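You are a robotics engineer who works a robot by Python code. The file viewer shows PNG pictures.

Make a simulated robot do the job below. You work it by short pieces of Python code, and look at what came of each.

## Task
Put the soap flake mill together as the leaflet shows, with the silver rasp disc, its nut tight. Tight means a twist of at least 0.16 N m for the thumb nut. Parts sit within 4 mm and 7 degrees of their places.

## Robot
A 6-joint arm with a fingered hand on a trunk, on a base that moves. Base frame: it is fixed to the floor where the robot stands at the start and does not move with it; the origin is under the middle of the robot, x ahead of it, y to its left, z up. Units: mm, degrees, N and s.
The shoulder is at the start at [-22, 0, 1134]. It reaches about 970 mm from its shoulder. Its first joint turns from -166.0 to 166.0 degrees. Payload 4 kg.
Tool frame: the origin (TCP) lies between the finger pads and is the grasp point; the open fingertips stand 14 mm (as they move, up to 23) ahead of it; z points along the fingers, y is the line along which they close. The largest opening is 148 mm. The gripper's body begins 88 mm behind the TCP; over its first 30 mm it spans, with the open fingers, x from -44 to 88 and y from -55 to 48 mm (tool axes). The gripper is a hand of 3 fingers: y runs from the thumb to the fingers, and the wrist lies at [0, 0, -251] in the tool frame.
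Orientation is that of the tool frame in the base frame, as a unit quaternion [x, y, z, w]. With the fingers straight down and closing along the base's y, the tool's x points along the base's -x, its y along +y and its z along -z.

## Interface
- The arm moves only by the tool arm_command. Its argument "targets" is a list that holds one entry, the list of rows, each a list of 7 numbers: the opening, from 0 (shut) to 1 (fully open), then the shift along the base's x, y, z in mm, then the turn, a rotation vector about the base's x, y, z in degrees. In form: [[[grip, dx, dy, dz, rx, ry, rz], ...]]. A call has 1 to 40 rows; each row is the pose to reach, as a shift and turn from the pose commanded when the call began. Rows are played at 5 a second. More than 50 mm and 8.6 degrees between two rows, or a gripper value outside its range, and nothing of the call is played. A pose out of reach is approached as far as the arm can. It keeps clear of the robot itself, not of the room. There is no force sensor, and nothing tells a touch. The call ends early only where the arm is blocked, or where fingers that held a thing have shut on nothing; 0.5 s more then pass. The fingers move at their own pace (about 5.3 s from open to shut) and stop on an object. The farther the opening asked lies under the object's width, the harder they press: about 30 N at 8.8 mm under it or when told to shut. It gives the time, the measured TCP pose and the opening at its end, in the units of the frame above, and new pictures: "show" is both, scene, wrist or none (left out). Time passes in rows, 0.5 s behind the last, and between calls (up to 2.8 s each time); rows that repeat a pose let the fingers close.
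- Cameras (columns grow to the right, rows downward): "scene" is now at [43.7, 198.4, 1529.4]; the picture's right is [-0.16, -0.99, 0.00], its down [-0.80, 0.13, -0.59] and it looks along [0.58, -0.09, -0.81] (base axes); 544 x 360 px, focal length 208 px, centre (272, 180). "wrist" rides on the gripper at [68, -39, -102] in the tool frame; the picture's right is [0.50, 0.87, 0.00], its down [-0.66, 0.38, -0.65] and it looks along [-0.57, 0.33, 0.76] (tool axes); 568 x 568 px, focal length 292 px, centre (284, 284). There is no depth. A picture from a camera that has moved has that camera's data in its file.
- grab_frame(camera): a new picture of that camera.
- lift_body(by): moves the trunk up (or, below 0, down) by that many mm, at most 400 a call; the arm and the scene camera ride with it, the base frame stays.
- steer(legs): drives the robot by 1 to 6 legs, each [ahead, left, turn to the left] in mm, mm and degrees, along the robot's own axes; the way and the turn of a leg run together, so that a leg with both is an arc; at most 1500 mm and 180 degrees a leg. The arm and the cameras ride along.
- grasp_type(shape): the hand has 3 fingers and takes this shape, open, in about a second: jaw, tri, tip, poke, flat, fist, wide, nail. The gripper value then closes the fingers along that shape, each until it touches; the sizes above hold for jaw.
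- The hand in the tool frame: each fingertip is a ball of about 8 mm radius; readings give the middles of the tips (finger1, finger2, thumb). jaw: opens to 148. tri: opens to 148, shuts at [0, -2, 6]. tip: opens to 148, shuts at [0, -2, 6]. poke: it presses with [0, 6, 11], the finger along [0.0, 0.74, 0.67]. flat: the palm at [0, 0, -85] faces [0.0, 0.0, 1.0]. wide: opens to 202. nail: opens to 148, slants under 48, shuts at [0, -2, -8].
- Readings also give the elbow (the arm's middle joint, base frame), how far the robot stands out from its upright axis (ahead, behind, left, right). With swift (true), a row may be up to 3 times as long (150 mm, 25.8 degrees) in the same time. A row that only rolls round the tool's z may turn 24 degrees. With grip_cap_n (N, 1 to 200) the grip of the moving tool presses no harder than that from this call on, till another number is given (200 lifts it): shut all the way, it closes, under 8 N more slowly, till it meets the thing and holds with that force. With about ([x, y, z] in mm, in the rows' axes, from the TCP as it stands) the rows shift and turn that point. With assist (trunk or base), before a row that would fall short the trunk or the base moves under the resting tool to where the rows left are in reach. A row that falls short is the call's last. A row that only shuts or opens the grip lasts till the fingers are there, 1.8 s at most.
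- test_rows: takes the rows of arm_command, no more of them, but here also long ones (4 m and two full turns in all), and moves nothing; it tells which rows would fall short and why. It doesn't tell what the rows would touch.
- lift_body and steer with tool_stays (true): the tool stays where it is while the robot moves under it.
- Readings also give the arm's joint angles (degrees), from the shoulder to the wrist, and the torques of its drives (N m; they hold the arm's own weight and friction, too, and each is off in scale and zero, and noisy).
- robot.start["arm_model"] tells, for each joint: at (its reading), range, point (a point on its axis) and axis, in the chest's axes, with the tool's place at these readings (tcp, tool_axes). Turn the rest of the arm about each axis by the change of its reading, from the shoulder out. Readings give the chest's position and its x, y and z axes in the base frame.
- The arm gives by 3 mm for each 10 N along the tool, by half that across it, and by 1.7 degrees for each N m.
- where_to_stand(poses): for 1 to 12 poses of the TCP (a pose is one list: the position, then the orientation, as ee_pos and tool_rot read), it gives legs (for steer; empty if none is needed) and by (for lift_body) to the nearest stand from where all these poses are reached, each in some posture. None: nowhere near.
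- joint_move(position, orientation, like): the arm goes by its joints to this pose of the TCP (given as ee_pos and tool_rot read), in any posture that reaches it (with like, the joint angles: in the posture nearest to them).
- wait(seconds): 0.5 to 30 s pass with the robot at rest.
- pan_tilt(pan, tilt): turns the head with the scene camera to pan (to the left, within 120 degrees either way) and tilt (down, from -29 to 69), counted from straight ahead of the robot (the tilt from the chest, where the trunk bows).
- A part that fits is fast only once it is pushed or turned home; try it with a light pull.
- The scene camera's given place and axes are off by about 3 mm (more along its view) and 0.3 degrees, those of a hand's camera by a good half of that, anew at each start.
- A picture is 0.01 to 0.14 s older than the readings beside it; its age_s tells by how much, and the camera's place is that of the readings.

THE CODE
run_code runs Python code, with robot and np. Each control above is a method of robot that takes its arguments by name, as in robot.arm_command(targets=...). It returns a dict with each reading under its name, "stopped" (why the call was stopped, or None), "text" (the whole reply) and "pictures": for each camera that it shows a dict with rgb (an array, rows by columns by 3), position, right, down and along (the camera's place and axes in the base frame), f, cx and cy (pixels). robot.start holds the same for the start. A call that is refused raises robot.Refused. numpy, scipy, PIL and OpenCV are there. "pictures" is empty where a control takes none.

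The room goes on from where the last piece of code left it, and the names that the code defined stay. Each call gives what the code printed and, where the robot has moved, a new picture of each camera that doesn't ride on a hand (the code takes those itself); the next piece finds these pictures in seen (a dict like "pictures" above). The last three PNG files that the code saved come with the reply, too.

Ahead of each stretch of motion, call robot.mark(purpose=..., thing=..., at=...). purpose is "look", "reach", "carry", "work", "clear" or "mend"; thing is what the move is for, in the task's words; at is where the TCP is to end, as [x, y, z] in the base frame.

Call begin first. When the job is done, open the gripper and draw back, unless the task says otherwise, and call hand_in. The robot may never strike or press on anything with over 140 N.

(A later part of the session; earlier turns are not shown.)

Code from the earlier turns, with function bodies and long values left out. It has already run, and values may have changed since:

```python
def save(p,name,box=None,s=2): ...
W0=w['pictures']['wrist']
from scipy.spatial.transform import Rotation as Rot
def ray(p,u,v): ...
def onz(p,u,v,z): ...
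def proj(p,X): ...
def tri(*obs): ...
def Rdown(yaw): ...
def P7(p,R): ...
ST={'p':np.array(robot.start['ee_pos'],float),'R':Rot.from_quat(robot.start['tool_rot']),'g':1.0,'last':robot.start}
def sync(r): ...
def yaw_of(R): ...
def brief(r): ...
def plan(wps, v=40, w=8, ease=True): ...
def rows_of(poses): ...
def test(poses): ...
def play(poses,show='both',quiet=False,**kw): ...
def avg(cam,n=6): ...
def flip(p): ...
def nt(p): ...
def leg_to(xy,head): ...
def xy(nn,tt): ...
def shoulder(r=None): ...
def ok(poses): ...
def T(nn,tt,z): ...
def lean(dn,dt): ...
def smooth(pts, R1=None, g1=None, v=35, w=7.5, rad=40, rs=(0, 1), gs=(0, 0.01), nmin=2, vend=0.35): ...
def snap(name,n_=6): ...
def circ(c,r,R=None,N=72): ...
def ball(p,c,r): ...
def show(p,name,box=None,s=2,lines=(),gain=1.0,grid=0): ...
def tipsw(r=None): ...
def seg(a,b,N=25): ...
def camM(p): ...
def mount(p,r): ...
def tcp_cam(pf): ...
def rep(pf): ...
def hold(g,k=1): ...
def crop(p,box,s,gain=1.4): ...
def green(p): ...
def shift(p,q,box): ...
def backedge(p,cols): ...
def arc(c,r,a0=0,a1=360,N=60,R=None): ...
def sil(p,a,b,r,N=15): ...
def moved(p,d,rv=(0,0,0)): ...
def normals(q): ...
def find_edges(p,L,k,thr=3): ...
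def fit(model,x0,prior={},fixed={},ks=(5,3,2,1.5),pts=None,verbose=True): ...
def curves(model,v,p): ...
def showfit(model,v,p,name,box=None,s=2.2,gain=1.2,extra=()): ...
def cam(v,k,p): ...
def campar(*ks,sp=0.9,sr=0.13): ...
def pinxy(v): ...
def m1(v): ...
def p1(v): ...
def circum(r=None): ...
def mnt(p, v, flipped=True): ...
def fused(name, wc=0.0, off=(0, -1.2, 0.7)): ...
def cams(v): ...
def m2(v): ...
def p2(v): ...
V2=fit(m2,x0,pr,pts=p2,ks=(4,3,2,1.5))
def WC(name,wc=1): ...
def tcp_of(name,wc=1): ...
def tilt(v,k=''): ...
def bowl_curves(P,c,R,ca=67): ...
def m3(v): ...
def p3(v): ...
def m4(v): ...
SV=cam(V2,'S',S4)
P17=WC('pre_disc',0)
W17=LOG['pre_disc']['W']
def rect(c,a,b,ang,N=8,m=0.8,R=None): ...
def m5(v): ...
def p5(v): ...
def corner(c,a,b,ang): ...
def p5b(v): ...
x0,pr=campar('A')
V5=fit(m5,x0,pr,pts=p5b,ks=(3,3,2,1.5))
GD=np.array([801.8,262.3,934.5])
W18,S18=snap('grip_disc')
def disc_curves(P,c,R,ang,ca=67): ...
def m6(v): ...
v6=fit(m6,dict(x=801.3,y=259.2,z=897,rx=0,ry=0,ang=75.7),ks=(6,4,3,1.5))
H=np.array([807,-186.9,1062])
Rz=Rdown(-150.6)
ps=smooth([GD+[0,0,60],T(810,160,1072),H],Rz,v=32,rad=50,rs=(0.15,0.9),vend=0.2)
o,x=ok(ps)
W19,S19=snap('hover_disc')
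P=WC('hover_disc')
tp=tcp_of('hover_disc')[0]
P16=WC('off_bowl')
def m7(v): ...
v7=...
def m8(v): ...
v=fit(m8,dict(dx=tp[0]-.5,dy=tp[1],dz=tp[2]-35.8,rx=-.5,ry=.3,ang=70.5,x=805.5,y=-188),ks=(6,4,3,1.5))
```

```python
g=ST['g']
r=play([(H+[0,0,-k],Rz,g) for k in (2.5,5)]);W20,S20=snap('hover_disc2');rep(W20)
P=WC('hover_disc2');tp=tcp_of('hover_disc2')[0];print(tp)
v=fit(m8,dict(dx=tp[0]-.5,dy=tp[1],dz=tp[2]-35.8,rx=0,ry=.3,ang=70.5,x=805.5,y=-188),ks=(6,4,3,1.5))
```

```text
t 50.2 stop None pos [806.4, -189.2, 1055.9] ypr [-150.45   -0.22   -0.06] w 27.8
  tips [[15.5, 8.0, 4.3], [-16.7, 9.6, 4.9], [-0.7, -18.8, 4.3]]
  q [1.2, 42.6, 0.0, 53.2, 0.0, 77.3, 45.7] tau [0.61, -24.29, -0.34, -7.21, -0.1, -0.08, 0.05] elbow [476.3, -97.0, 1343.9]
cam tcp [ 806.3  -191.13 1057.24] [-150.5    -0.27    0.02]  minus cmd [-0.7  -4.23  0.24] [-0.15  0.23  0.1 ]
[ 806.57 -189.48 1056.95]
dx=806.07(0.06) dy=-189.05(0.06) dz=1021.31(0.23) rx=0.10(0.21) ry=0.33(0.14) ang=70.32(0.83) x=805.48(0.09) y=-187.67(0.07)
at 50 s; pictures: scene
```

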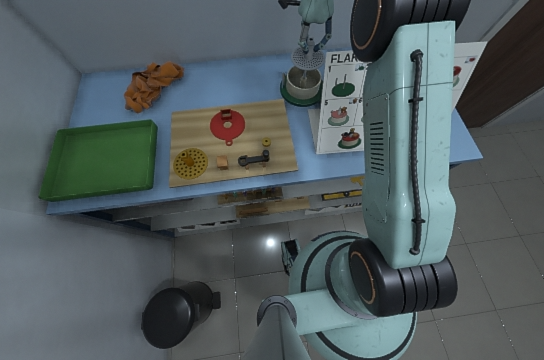

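```python
H2=H+[-0.4,1.9,-5]
r=play([(H2+[0,0,-k],Rz,g) for k in (0.5,3,7,11,15,19,24,28)]);W21,S21=snap('in_disc');rep(W21)
P=WC('in_disc');tp=tcp_of('in_disc')[0];print(tp)
v=fit(m8,dict(dx=tp[0]-.5,dy=tp[1],dz=tp[2]-35.8,rx=0,ry=.3,ang=70.5,x=805.5,y=-188),ks=(6,4,3,1.5))
showfit(m8,v,W21,'a.png',(130,190,440,568),2.6)
```

```text
t 52.1 stop None pos [807.1, -184.0, 1037.1] ypr [-150.45    0.05    0.25] w 28.6
  tips [[15.7, 7.2, 4.1], [-16.9, 8.6, 3.4], [-0.7, -18.8, 4.3]]
  q [0.9, 43.0, 0.0, 56.0, -0.1, 73.8, 46.1] tau [0.95, -14.3, -0.67, -2.38, -0.47, -0.11, -0.01] elbow [473.1, -97.0, 1344.6]
cam tcp [ 805.51 -185.95 1036.41] [-150.48    0.      0.32]  minus cmd [-1.09 -0.95  7.41] [-0.27 -0.16  0.12]
[ 806.4  -185.38 1034.4 ]
dx=805.94(0.06) dy=-186.09(0.06) dz=1000.83(0.23) rx=-3.12(0.20) ry=0.10(0.13) ang=70.27(0.78) x=805.80(0.14) y=-188.19(0.08)
at 52 s; pictures: scene, a.png
```

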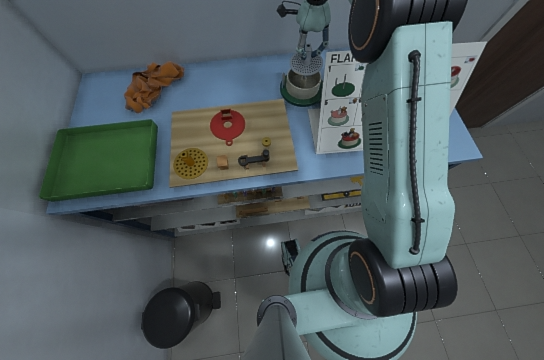

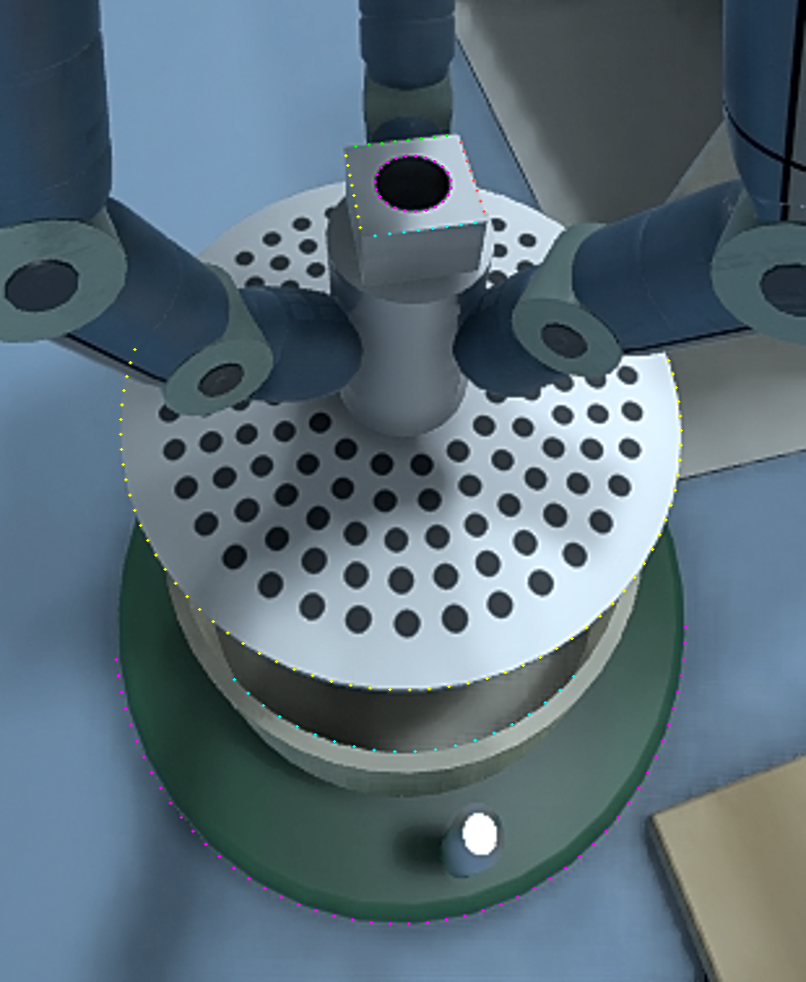

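```python
def about(p,R,pivot,rv,d=(0,0,0)):
    Q=Rot.from_rotvec(rv,degrees=True);return np.array(pivot)+Q.apply(p-np.array(pivot))+np.array(d),Q*R
robot.mark(purpose='mend',thing='silver rasp disc, caught on the shoulder',at=[806.6,-188,1037])
p1_=ST['p']+[0,0,8];p2_,R2=about(p1_,Rz,p1_-[0,0,38],[2.3,0,0],[0,-1.3,0])
r=play([(ST['p']+[0,0,5],Rz,g),(p2_,R2,g)]);W22,S22=snap('in_disc2');rep(W22)
P=WC('in_disc2',0);tp=tcp_of('in_disc2',0)[0];print(tp)
v=fit(m8,dict(dx=805.8,dy=-188,dz=tp[2]-33.8,rx=-1,ry=.1,ang=70.5,x=805.5,y=-188),ks=(6,4,3,1.5))
showfit(m8,v,W22,'a.png',(130,190,440,568),2.6)
```

```text
t 52.9 stop None pos [806.7, -188.9, 1036.3] ypr [-150.7     1.16   -2.18] w 28.6
  tips [[15.2, 8.3, 3.2], [-16.9, 8.6, 3.4], [-0.7, -18.8, 4.3]]
  q [2.1, 43.8, 0.0, 54.2, 2.7, 75.7, 44.1] tau [0.81, -24.41, -0.36, -7.54, 0.04, 0.0, -0.01] elbow [477.3, -105.8, 1339.4]
cam tcp [ 805.39 -189.53 1036.44] [-150.57    1.07   -2.18]  minus cmd [-1.21 -1.7  -0.53] [0.13 0.14 0.05]
[ 806.04 -189.21 1036.37]
dx=805.78(0.06) dy=-187.58(0.06) dz=1001.30(0.24) rx=1.25(0.21) ry=-0.87(0.14) ang=69.72(0.88) x=805.62(0.10) y=-188.34(0.07)
at 53 s; pictures: scene, a.png
```

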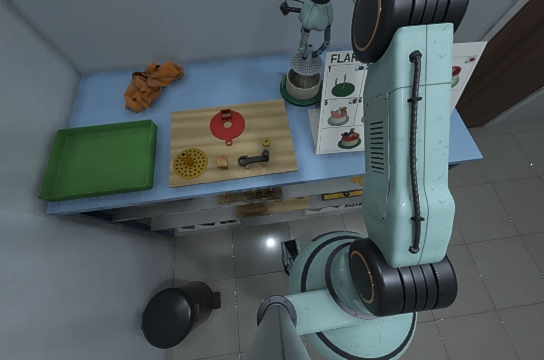

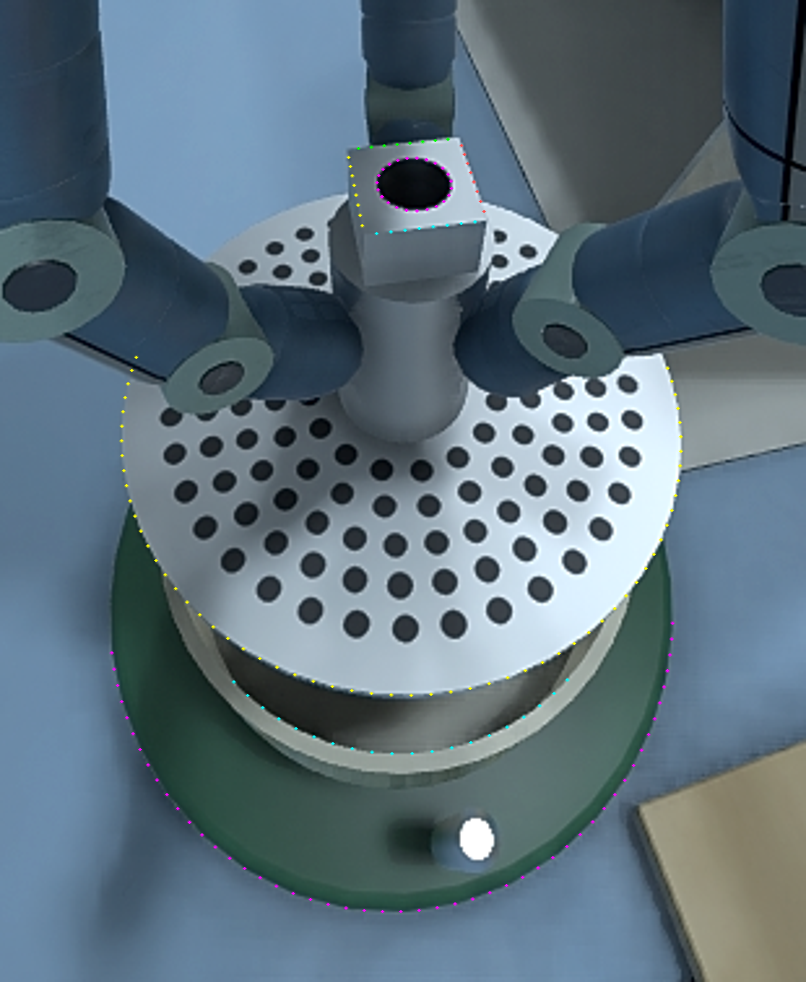

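```python
robot.mark(purpose='carry',thing='silver rasp disc, onto the spindle',at=[806.6,-188,972])
p3_,R3=about(ST['p'],ST['R'],ST['p']-[0,0,38],[-1.0,0.6,0],[0,-0.5,0])
r=play([(p3_+[0,0,-k],R3,g) for k in (1,3,6,9)]);W23,S23=snap('in_disc3');rep(W23)
P=WC('in_disc3',0);tp=tcp_of('in_disc3',0)[0];print(tp)
v=fit(m8,dict(dx=805.8,dy=-188,dz=tp[2]-34.8,rx=0,ry=0,ang=70.5,x=805.5,y=-188),ks=(6,4,3,1.5))
```

```text
t 53.9 stop None pos [806.7, -188.6, 1029.0] ypr [-150.68    0.32   -1.69] w 28.6
  tips [[15.2, 8.3, 3.2], [-16.9, 8.6, 3.4], [-0.7, -18.8, 4.3]]
  q [1.7, 44.4, 0.0, 54.6, 1.6, 74.9, 44.8] tau [0.62, -24.88, -0.61, -7.28, 0.0, -0.13, 0.03] elbow [477.7, -103.3, 1334.9]
cam tcp [ 806.18 -188.22 1029.05] [-150.55    0.19   -1.55]  minus cmd [-0.82 -0.56  1.09] [ 0.15 -0.    0.07]
[ 806.44 -188.41 1029.02]
dx=805.84(0.06) dy=-187.22(0.06) dz=993.91(0.23) rx=0.59(0.21) ry=-0.18(0.14) ang=70.19(0.81) x=804.85(0.09) y=-187.34(0.07)
at 54 s; pictures: scene
```

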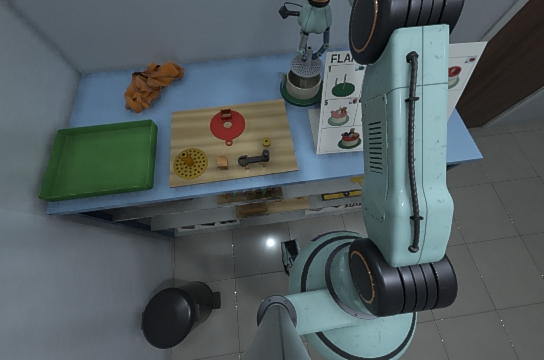

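```python
H3=ST['p']+[-0.4,-0.3,-54.8]
r=play(smooth([H3],v=12,vend=0.3));W24,S24=snap('down_disc');rep(W24)
P=WC('down_disc',0);tp=tcp_of('down_disc',0)[0];print(tp)
v=fit(m8,dict(dx=805.8,dy=-188,dz=tp[2]-34.8,rx=0,ry=0,ang=70.5,x=805.5,y=-188),ks=(6,4,3,1.5))
showfit(m8,v,W24,'a.png',(110,170,460,568),2.6)
# lid, from the pictures taken at the disc
A17=cam(V5,'A',P17);P18=WC('grip_disc',0);B11=cams(V2)['B']
def lidpt(v,a,b,z): return corner([v.x,v.y,z],a,b,v.ang)   # a toward the ear
def m9(v):
    c=[v.x,v.y];Q=cam(v,'Q',P18)
    return [(A17,arc(c+[v.z],v.R,180,230,15)),(A17,arc(c+[v.z],v.R,270,310,12)),(A17,arc(c+[v.z],v.R,0,140,30)),(A17,arc(c+[v.z0],v.R,25,110,20)),(Q,arc(c+[v.z],v.R,0,45,12)),(Q,arc(c+[v.z],v.R,90,140,12)),(Q,arc(c+[v.z],v.R,180,220,12)),(B11,arc(c+[v.z],v.R,225,290,20)),(SV,arc(c+[v.z],v.rh,N=16)),(A17,arc(lidpt(v,v.e,0,v.z),v.re,N=16))]
def p9(v):
    f=lambda a,b:(205+a/5.5,130+b/5.5);Q=cam(v,'Q',P18);h=lambda a,b:(130+a/4,190+b/4)
    return [(A17,lidpt(v,v.e,0,v.z),f(838,675),.4),(A17,lidpt(v,-v.c1,v.cw,v.zc),f(127,606),.5),(A17,lidpt(v,-v.c0,v.cw,v.zc),f(315,594),.8),(A17,lidpt(v,-v.c0,-v.cw,v.zc),f(336,735),.5),(A17,lidpt(v,-v.c1,-v.cw,v.zc),f(130,755),.5),
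      (A17,lidpt(v,-v.c1,-v.cw,v.z),f(145,823),.5),(A17,lidpt(v,-v.c0,-v.cw,v.z),f(341,801),.5),(Q,lidpt(v,-v.c1,-v.cw,v.z),h(365,107),.5),(Q,lidpt(v,-v.c0,-v.cw,v.z),h(533,92),.5),(Q,lidpt(v,-v.c1,-v.cw,v.zc),h(350,29),.5),(Q,lidpt(v,-v.c0,-v.cw,v.zc),h(529,16),.5)]
x0,pr=campar('Q');x0.update(x=754,y=133,z=897.5,z0=893,R=63,ang=165.5,e=76,re=6.5,rh=15,c0=17,c1=52,cw=19,zc=917);pr.update(z0=(893,1),e=(75.9,0.4))
V9=fit(m9,x0,pr,pts=p9,ks=(8,6,4,3,2,1.5))
showfit(m9,V9,W17,'b.png',(205,200,380,325),7,gain=1.3)
```

```text
t 55.6 stop None pos [806.2, -186.1, 974.7] ypr [-150.57    0.3    -1.58] w 28.7
  tips [[16.1, 6.6, 4.2], [-16.9, 8.6, 3.4], [-0.7, -18.8, 4.3]]
  q [1.6, 46.9, 0.0, 58.7, 1.6, 68.2, 44.7] tau [0.52, -23.57, -0.3, -6.23, -0.16, -0.15, 0.0] elbow [487.0, -105.8, 1324.0]
cam tcp [ 806.29 -187.94  974.81] [-150.55    0.32   -1.53]  minus cmd [-0.31  0.03  1.65] [ 0.19 -0.12  0.06]
[ 806.25 -187.02  974.76]
dx=807.28(0.07) dy=-185.76(0.07) dz=944.38(0.35) rx=-2.28(0.26) ry=0.70(0.18) ang=69.35(1.16) x=804.80(0.08) y=-187.29(0.05)
Qx=-0.25(0.47) Qy=-0.20(0.51) Qz=0.03(0.57) Qa=-0.01(0.11) Qb=0.02(0.10) Qc=-0.01(0.11) x=749.01(0.15) y=135.79(0.11) z=896.89(0.19) z0=892.59(0.37) R=63.29(0.09) ang=165.63(0.21) e=75.85(0.23) re=5.71(0.23) rh=13.77(0.81) c0=19.21(0.25) c1=52.74(0.25) cw=18.44(0.27) zc=913.89(0.29)
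at 56 s; pictures: scene, a.png, b.png
```

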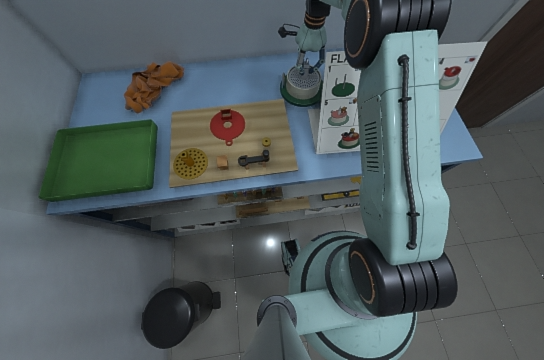

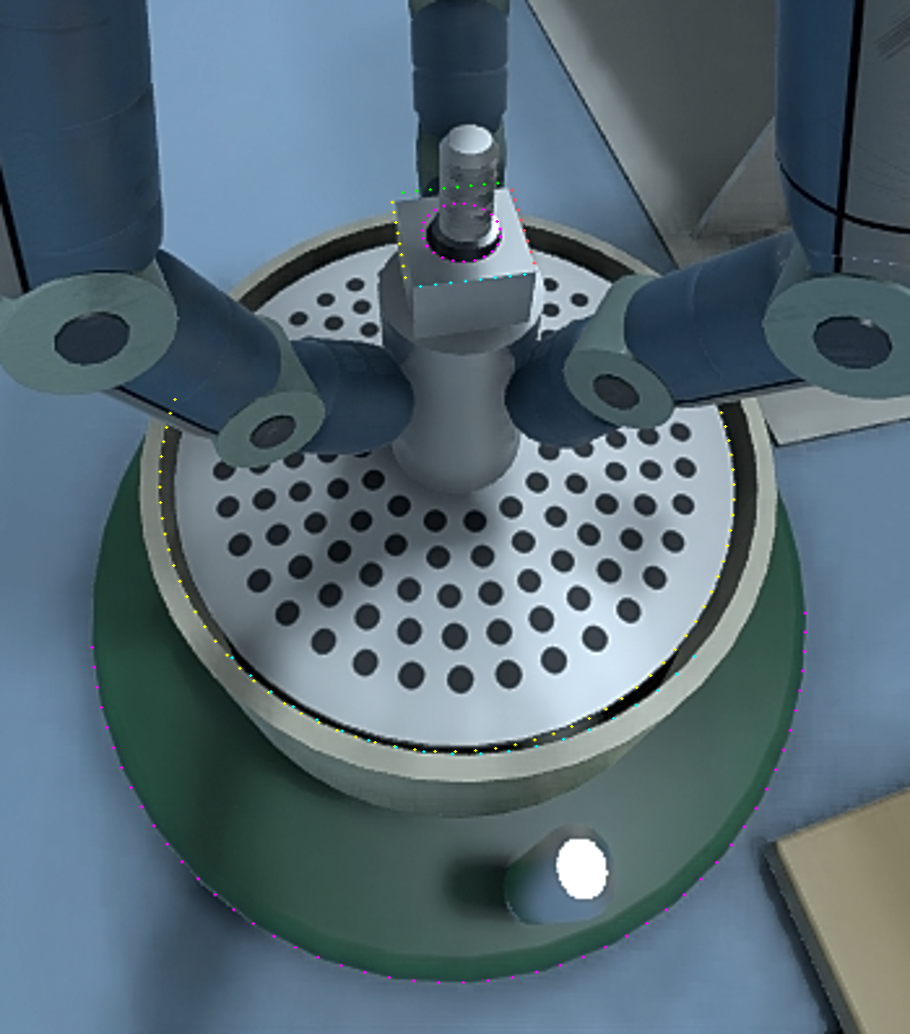

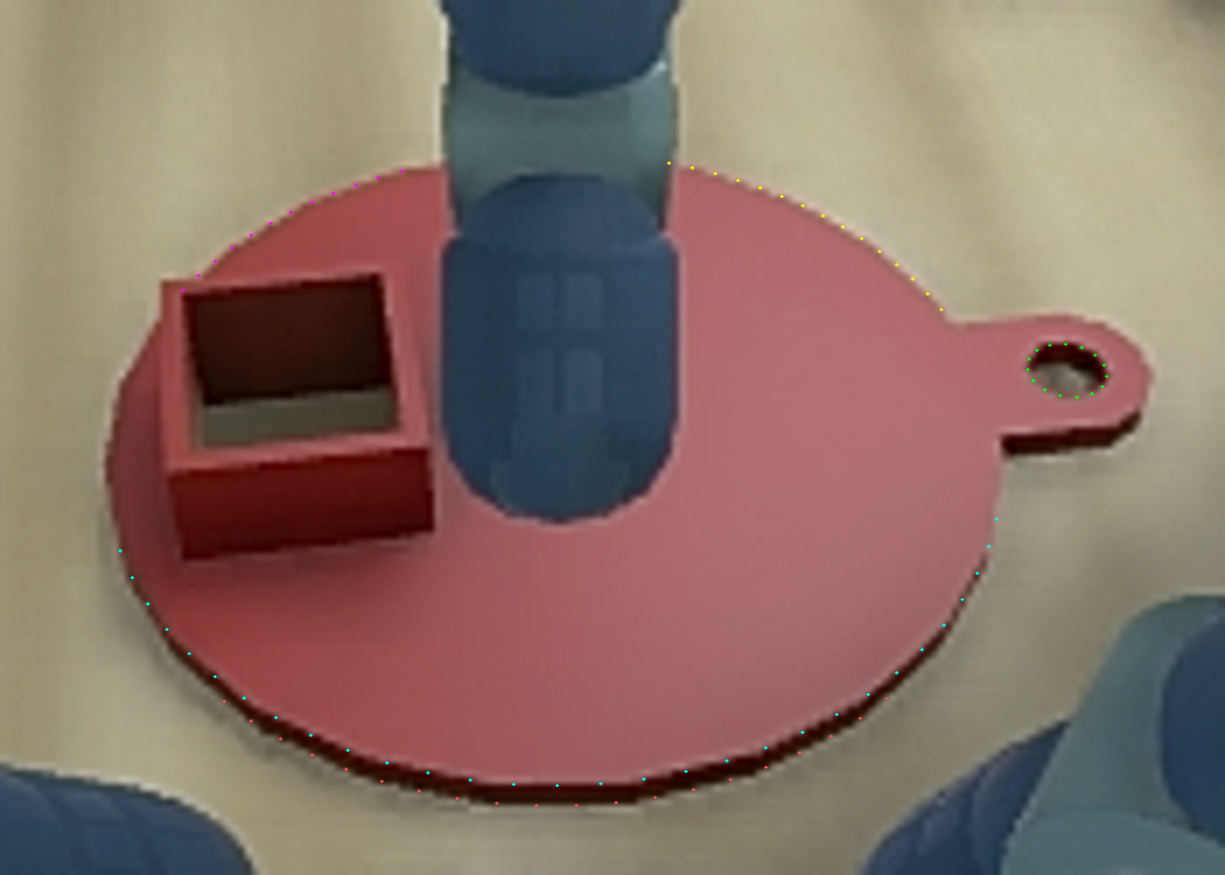

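```python
robot.mark(purpose='clear',thing='silver rasp disc',at=[H3[0],H3[1],1025])
Rz=Rdown(-150.6)
r=play([(H3,R3,42/148)]+[(H3+[0,0,k],Rz if k>10 else R3,66/148) for k in (8,22,38,52)],quiet=True);W25,S25=snap('off_disc')
GL=lidpt(V9,-36.5,0,0);print(GL)
ps=smooth([H3+[0,0,78],T(795,170,1040),GL+[0,0,985],GL+[0,0,950]],np.array([0,0,226.2]),66/148,v=30,w=20,rad=25,rs=(0.05,0.9),vend=0.25);print(len(ps))
o,x=ok(ps);print(x)
if o:
    robot.mark(purpose='reach',thing='lid, by its chute',at=[GL[0],GL[1],913])
    r=play(ps);W26,S26=snap('pre_lid');rep(W26)
    show(W25,'a.png',(130,220,440,568),2.6,gain=1.2);show(W26,'b.png',None,2.2,gain=1.1)
```

```text
[784.36 126.73   0.  ]
17
every row is in reach
Traceback (most recent call last):
  File "code42", line 10, in <module>
    r=play(ps);W26,S26=snap('pre_lid');rep(W26)
  File "code6", line 37, in play
    r=robot.arm_command(targets=[rows_of(poses)],**({'show':show} if show else {}),**kw)
Refused: row 3 steps farther than a row can; nothing moved
at 58 s; pictures: scene
```

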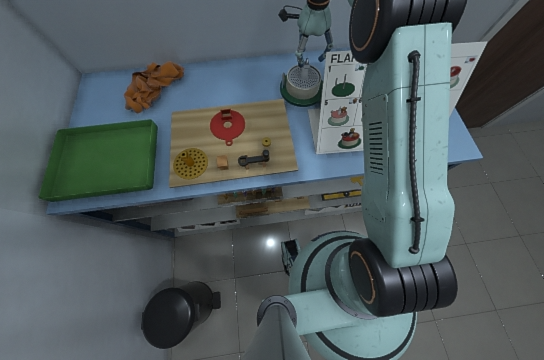

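```python
ps=smooth([H3+[0,0,78],T(795,170,1040),GL+[0,0,985],GL+[0,0,950]],np.array([0,0,226.2]),66/148,v=30,w=8.4,rad=25,rs=(0,1),vend=0.3);print(len(ps))
o,x=ok(ps);print(x)
if o:
    robot.mark(purpose='reach',thing='lid, by its chute',at=[GL[0],GL[1],913])
    r=play(ps);W26,S26=snap('pre_lid');rep(W26)
    show(W25,'a.png',(130,220,440,568),2.6,gain=1.2);show(W26,'b.png',None,2.2,gain=1.1)
```

```text
30
every row is in reach
t 64.2 stop None pos [784.6, 125.6, 951.4] ypr [75.37  0.23 -0.11] w 66.2
  tips [[34.4, 19.5, 6.1], [-35.2, 19.0, 5.8], [-0.2, -41.0, 5.9]]
  q [-27.8, 43.8, 0.0, 70.6, -4.1, 59.4, -149.3] tau [-0.38, -23.4, -0.34, -6.3, -0.14, -0.19, 0.05] elbow [475.2, 42.9, 1347.6]
cam tcp [782.6  125.92 950.65] [75.42  0.24 -0.09]  minus cmd [-1.77 -0.81  0.65] [-0.26 -0.02 -0.18]
at 64 s; pictures: scene, a.png, b.png
```

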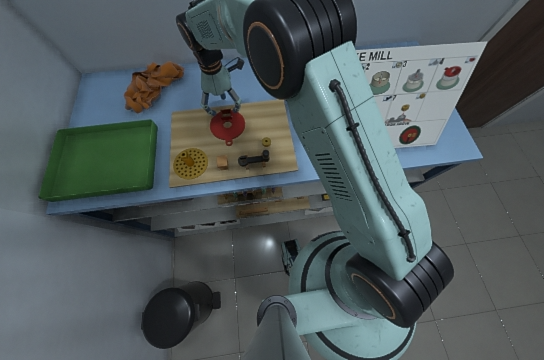

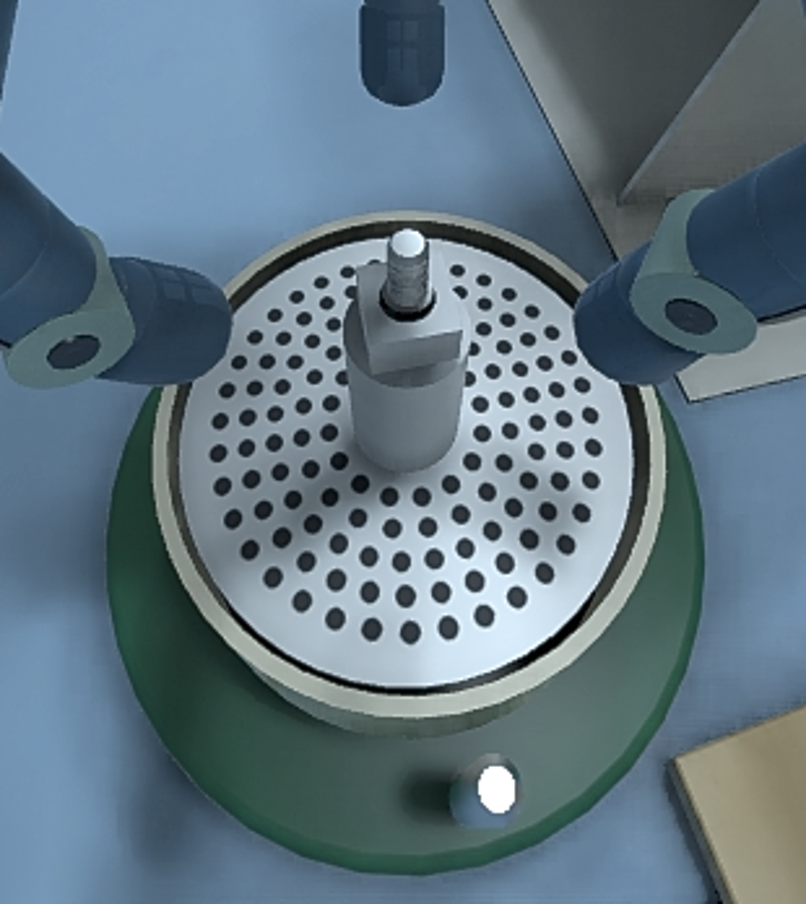

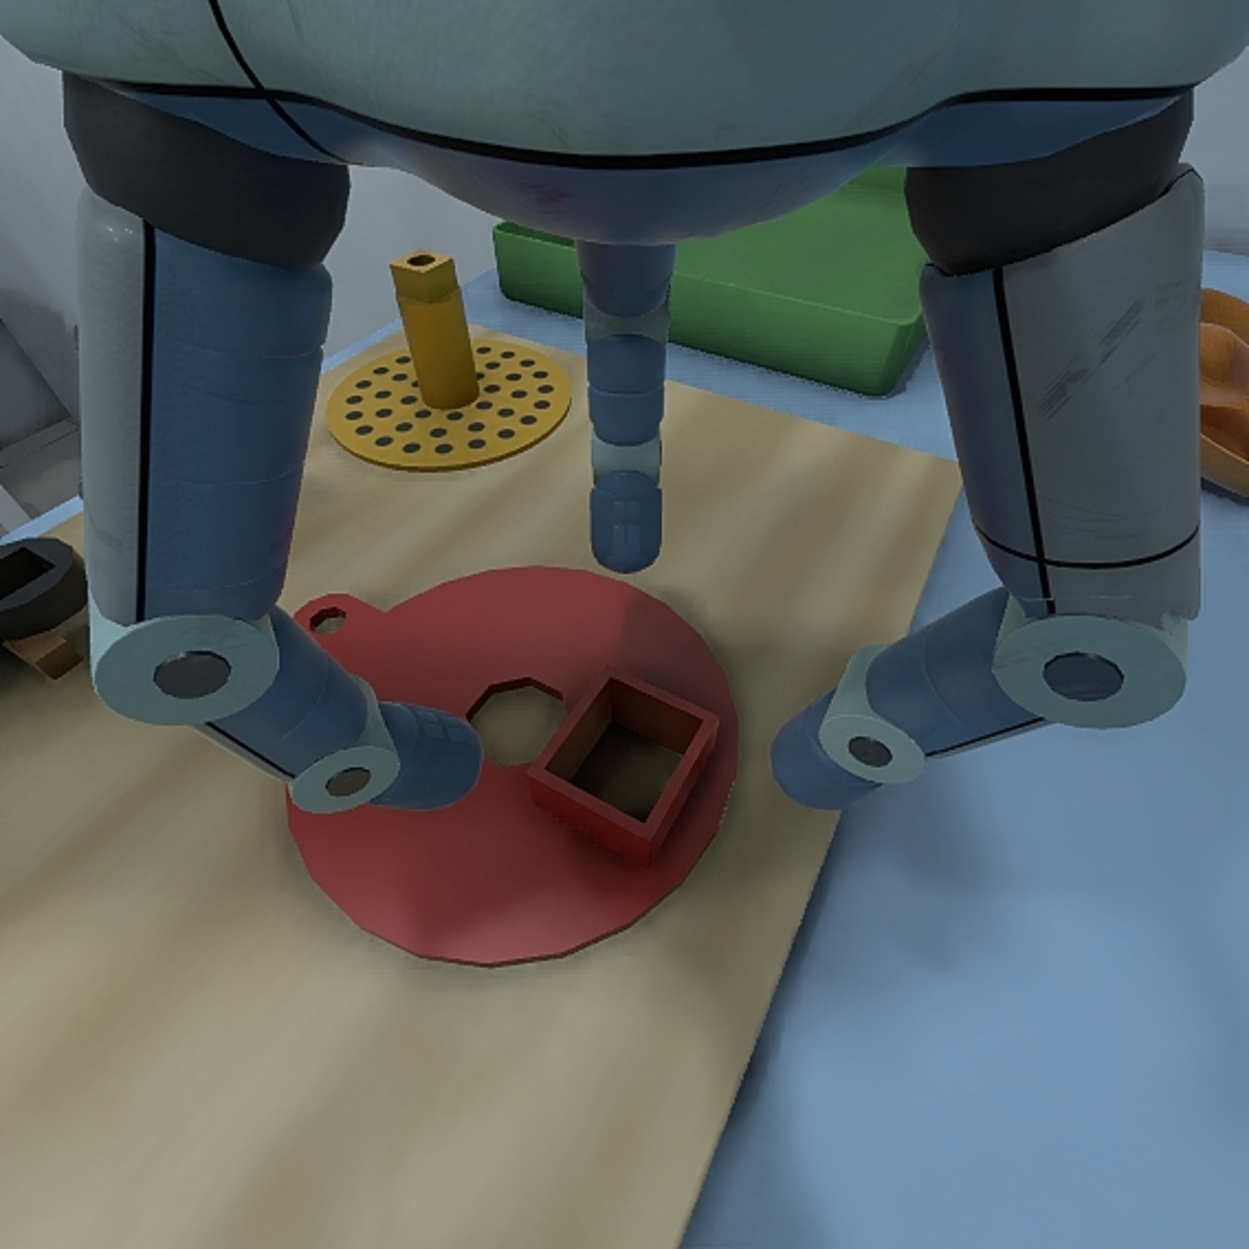

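```python
P26=WC('pre_lid');tp=tcp_of('pre_lid')[0];print(tp,ST['p'])
def m10(v):
    P=cam(v,'P',P26);c=[v.x,v.y];cc=lidpt(v,-(v.c0+v.c1)/2,0,v.zc);a=(v.c1-v.c0)/2
    return m9(v)+[(P,arc(c+[v.z],v.R,-10,140,40)),(P,arc(c+[v.z0],v.R,240,335,40)),(P,arc(c+[v.z],v.rh,40,165,16)),(P,arc(c+[v.z],v.rh,260,310,6)),(P,arc(lidpt(v,v.e,0,v.z),v.re,N=16))]+[(P,L) for L in rect(cc,a-v.w,v.cw-v.w,v.ang)]
x0,pr=campar('Q','P');x0.update({k:V9[k] for k in V9});x0.update(w=3.5,rh=15);pr.update(z0=(893,1),e=(75.9,0.4))
V10=fit(m10,x0,pr,pts=p9,ks=(4,3,2,1.5))
showfit(m10,V10,W26,'a.png',(120,240,350,450),5.5,gain=1.8,extra=rect(lidpt(V10,-(V10.c0+V10.c1)/2,0,V10.zc),(V10.c1-V10.c0)/2,V10.cw,V10.ang,m=1))
P25=WC('off_disc')
def m11(v):
    P=cam(v,'P',P25)
    return [(P,arc([v7.x,v7.y,v7.z-3],87.55,-10,135,50)),(P,arc([v.x,v.y,v.z],v.R,130,350,50)),(P,arc([v.x2,v.y2,v.zs],13.5,0,120,12))]+[(P,L) for L in rect([v.x2,v.y2,v.zt],v.a,v.a,v.ang)]+[(P,L) for L in sil(P,[v.x2,v.y2,950],[v.x2,v.y2,982],v.rh,10)]
def p11(v):
    P=cam(v,'P',P25);f=lambda a,b:(130+a/2.6,220+b/2.6);c=[v.x2,v.y2,v.zt]
    return [(P,[v7.x,v7.y,v7.zt],f(407,243),.4),(P,list(pinxy(v7))+[V2.zp],f(497,790),.4),(P,corner(c,-v.a,-v.a,v.ang),f(356,268),1),(P,corner(c,v.a,v.a,v.ang),f(461,331),1),(P,corner(c,v.a,-v.a,v.ang),f(369,346),1)]
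x0,pr=campar('P');x0.update(x=805,y=-188.5,x2=805,y2=-188.5,z=939.5,R=56.5,zs=986,zt=998,a=9,ang=71,rh=13.5);pr.update(x=(805.1,.4),y=(-188.6,.4),x2=(805.1,.4),y2=(-188.6,.4))
V11=fit(m11,x0,pr,pts=p11,ks=(2,2,1.5))
showfit(m11,V11,W25,'b.png',(245,295,330,410),9,gain=1.3)
```

```text
[783.85 125.68 950.92] [784.36 126.73 950.  ]
Qx=-0.28(0.47) Qy=-0.34(0.50) Qz=-0.10(0.56) Qa=-0.00(0.11) Qb=0.03(0.10) Qc=-0.00(0.11) Px=0.19(0.35) Py=0.13(0.31) Pz=0.77(0.39) Pa=0.04(0.10) Pb=-0.00(0.10) Pc=-0.02(0.11) x=749.00(0.13) y=135.74(0.10) z=896.84(0.17) z0=892.46(0.33) R=63.25(0.08) ang=165.64(0.13) e=75.94(0.19) re=5.73(0.13) rh=14.45(0.15) c0=19.29(0.18) c1=52.68(0.18) cw=18.64(0.16) zc=913.90(0.23) w=2.76(0.15)
Px=-1.11(0.27) Py=-1.41(0.31) Pz=0.66(0.27) Pa=-0.03(0.08) Pb=-0.09(0.07) Pc=-0.08(0.10) x=805.13(0.24) y=-188.62(0.35) x2=805.19(0.24) y2=-188.64(0.35) z=938.01(1.13) R=57.24(0.36) zs=988.51(1.05) zt=997.41(0.75) a=9.15(0.11) ang=69.85(0.93) rh=13.56(0.13)
at 64 s; pictures: a.png, b.png
```

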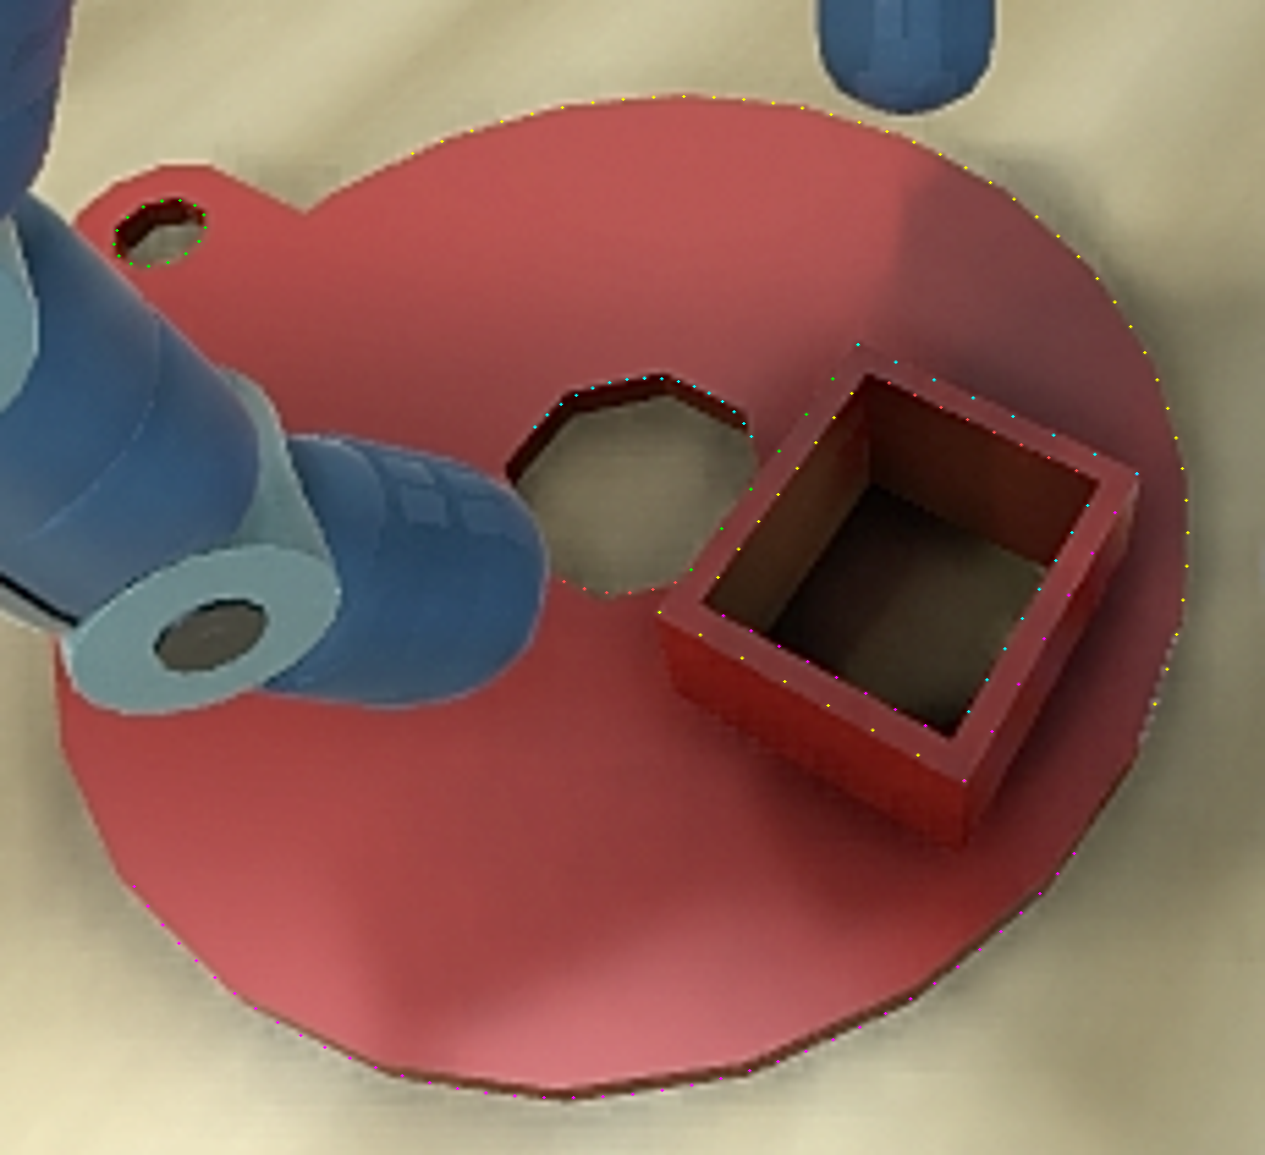

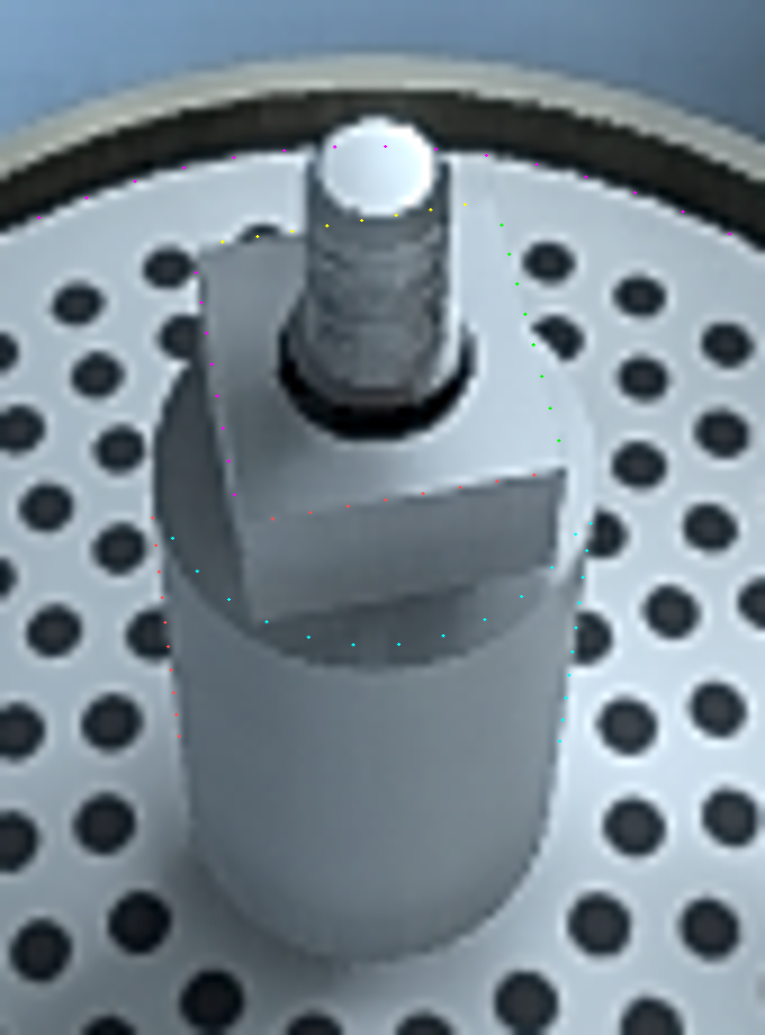

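```python
GL=np.array([784.8,127.2,911.5]);Rz=ST['R']
ps=smooth([GL],None,56/148,v=14)+[(GL,Rz,18/148)]*2
r=play(ps,grip_cap_n=16);W27,S27=snap('grip_lid');rep(W27);print(circum())
def lid_curves(P,v,rim=((-175,-25),(75,170))):
    R=tilt(v)*Rot.from_euler('z',v.ang,degrees=True);c=np.array([v.lx,v.ly,v.lz]);L=V10;z=R.apply([0,0,1])
    cc=c+R.apply([-(L.c0+L.c1)/2,0,L.zc-L.z])
    return [(P,arc(c,L.R,a,b,25,R)) for a,b in rim[:-1]]+[(P,arc(c-z*(L.z-L.z0),L.R,*rim[-1],40,R)),(P,arc(c,L.rh,-70,20,12,R))]+[(P,Q) for Q in rect(cc,(L.c1-L.c0)/2-L.w,L.cw-L.w,0,12,R=R)]
P=WC('grip_lid',0);tp=tcp_of('grip_lid',0)[0];print(tp)
def m12(v): return lid_curves(P,v)
v12=fit(m12,dict(lx=749,ly=135.7,lz=896.8,rx=0,ry=0,ang=165.6),ks=(8,6,4,3,1.5))
showfit(m12,v12,W27,'a.png',(50,180,450,470),3.2,gain=1.7)
```

```text
t 66.3 stop None pos [783.1, 125.8, 912.2] ypr [75.46  0.18  0.14] w 37.7
  tips [[24.8, 13.6, 4.6], [-22.9, 12.3, 5.4], [-0.3, -23.7, 5.5]]
  q [-27.6, 47.0, 0.0, 71.4, -4.1, 55.5, -149.3] tau [-0.53, -23.0, -0.59, -6.06, -0.15, -0.26, 0.0] elbow [489.5, 46.2, 1326.7]
cam tcp [784.77 126.39 911.89] [75.34  0.18  0.01]  minus cmd [-0.03 -0.81  0.39] [-0.18  0.05 -0.26]
(array([1.24, 2.36]), np.float64(26.10518354755389))
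[783.94 126.1  912.04]
lx=749.45(0.10) ly=134.67(0.09) lz=897.13(0.19) rx=-0.09(0.20) ry=-0.00(0.16) ang=164.97(0.26)
at 66 s; pictures: scene, a.png
```

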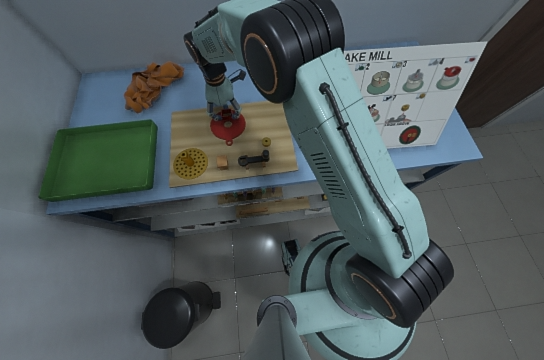

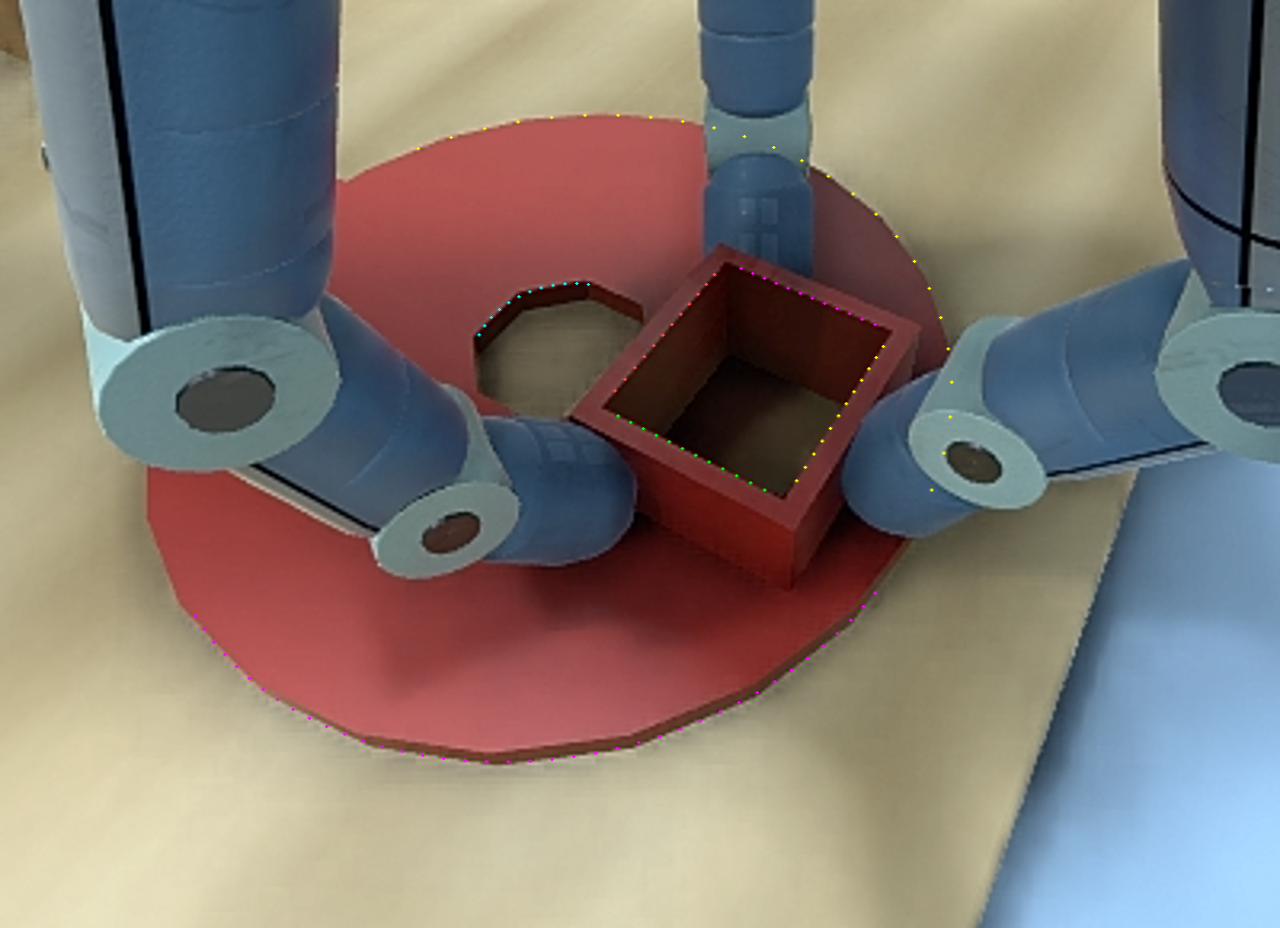

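```python
g=ST['g'];robot.mark(purpose='carry',thing='lid, over the hub and the side pin',at=[794,-222,963])
r=play([(GL+[0,0,k],Rz,g) for k in (4,14,28)]);W28,S28=snap('lift_lid')
P=WC('lift_lid');tp=tcp_of('lift_lid')[0];print(tp)
v=fit(m12,dict(lx=749.4,ly=134.7,lz=tp[2]-15,rx=0,ry=0,ang=165),ks=(8,6,4,3,1.5))
if np.hypot(v.rx,v.ry)<3 and abs(v.lz-tp[2]+15)<2:
    H=np.array([794.8,-221.2,1022.5])
    ps=smooth([GL+[0,0,75],T(790,170,1052),H+[0,0,28],H],np.array([0,0,70.6-v.ang]),v=28,w=7,rad=30,rs=(0.05,0.85),vend=0.2);print(len(ps))
    print(np.array([np.r_[np.linalg.norm(p[:2]-H[:2]),p[2]-19.3] for p,_,_ in ps[-8:]]).T)
    o,x=ok(ps);print(x)
    r=play(ps);W29,S29=snap('hover_lid');rep(W29)
    show(W29,'a.png',None,2.2,gain=1.4);show(S29,'b.png',(260,0,350,120),9)
else: showfit(m12,v,W28,'a.png',(50,180,450,470),3.2,gain=1.7)
```

```text
t 67.3 stop None pos [784.6, 127.7, 941.5] ypr [75.3   0.23 -0.11] w 37.7
  tips [[24.8, 13.6, 4.6], [-22.9, 12.3, 5.4], [-0.3, -23.7, 5.5]]
  q [-27.9, 44.6, 0.0, 70.8, -4.2, 58.4, -149.0] tau [-0.41, -22.75, -0.59, -6.95, -0.04, 0.0, -0.05] elbow [482.6, 42.3, 1343.5]
[784.36 127.1  940.69]
lx=750.03(0.10) ly=135.70(0.09) lz=925.24(0.19) rx=-0.23(0.20) ry=-0.89(0.16) ang=165.00(0.24)
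20
[[ 116.46   91.52   66.58   41.65   16.77    0.57    0.      0.  ]
 [1032.13 1031.93 1031.73 1031.53 1030.42 1020.59 1008.19 1003.2 ]]
every row is in reach
t 71.7 stop None pos [794.3, -220.7, 1020.1] ypr [-18.89   0.     0.  ] w 37.1
  tips [[25.8, 13.2, 4.7], [-22.9, 13.9, 5.6], [0.1, -21.5, 5.0]]
  q [4.3, 43.3, 0.0, 57.9, 0.5, 71.8, -89.3] tau [0.32, -24.25, -0.39, -6.71, -0.12, -0.08, 0.03] elbow [469.5, -115.1, 1345.7]
cam tcp [ 794.04 -221.85 1020.89] [-18.75   0.09  -0.  ]  minus cmd [-0.76 -0.65 -1.61] [0.03 0.09 0.06]
at 72 s; pictures: scene, a.png, b.png
```

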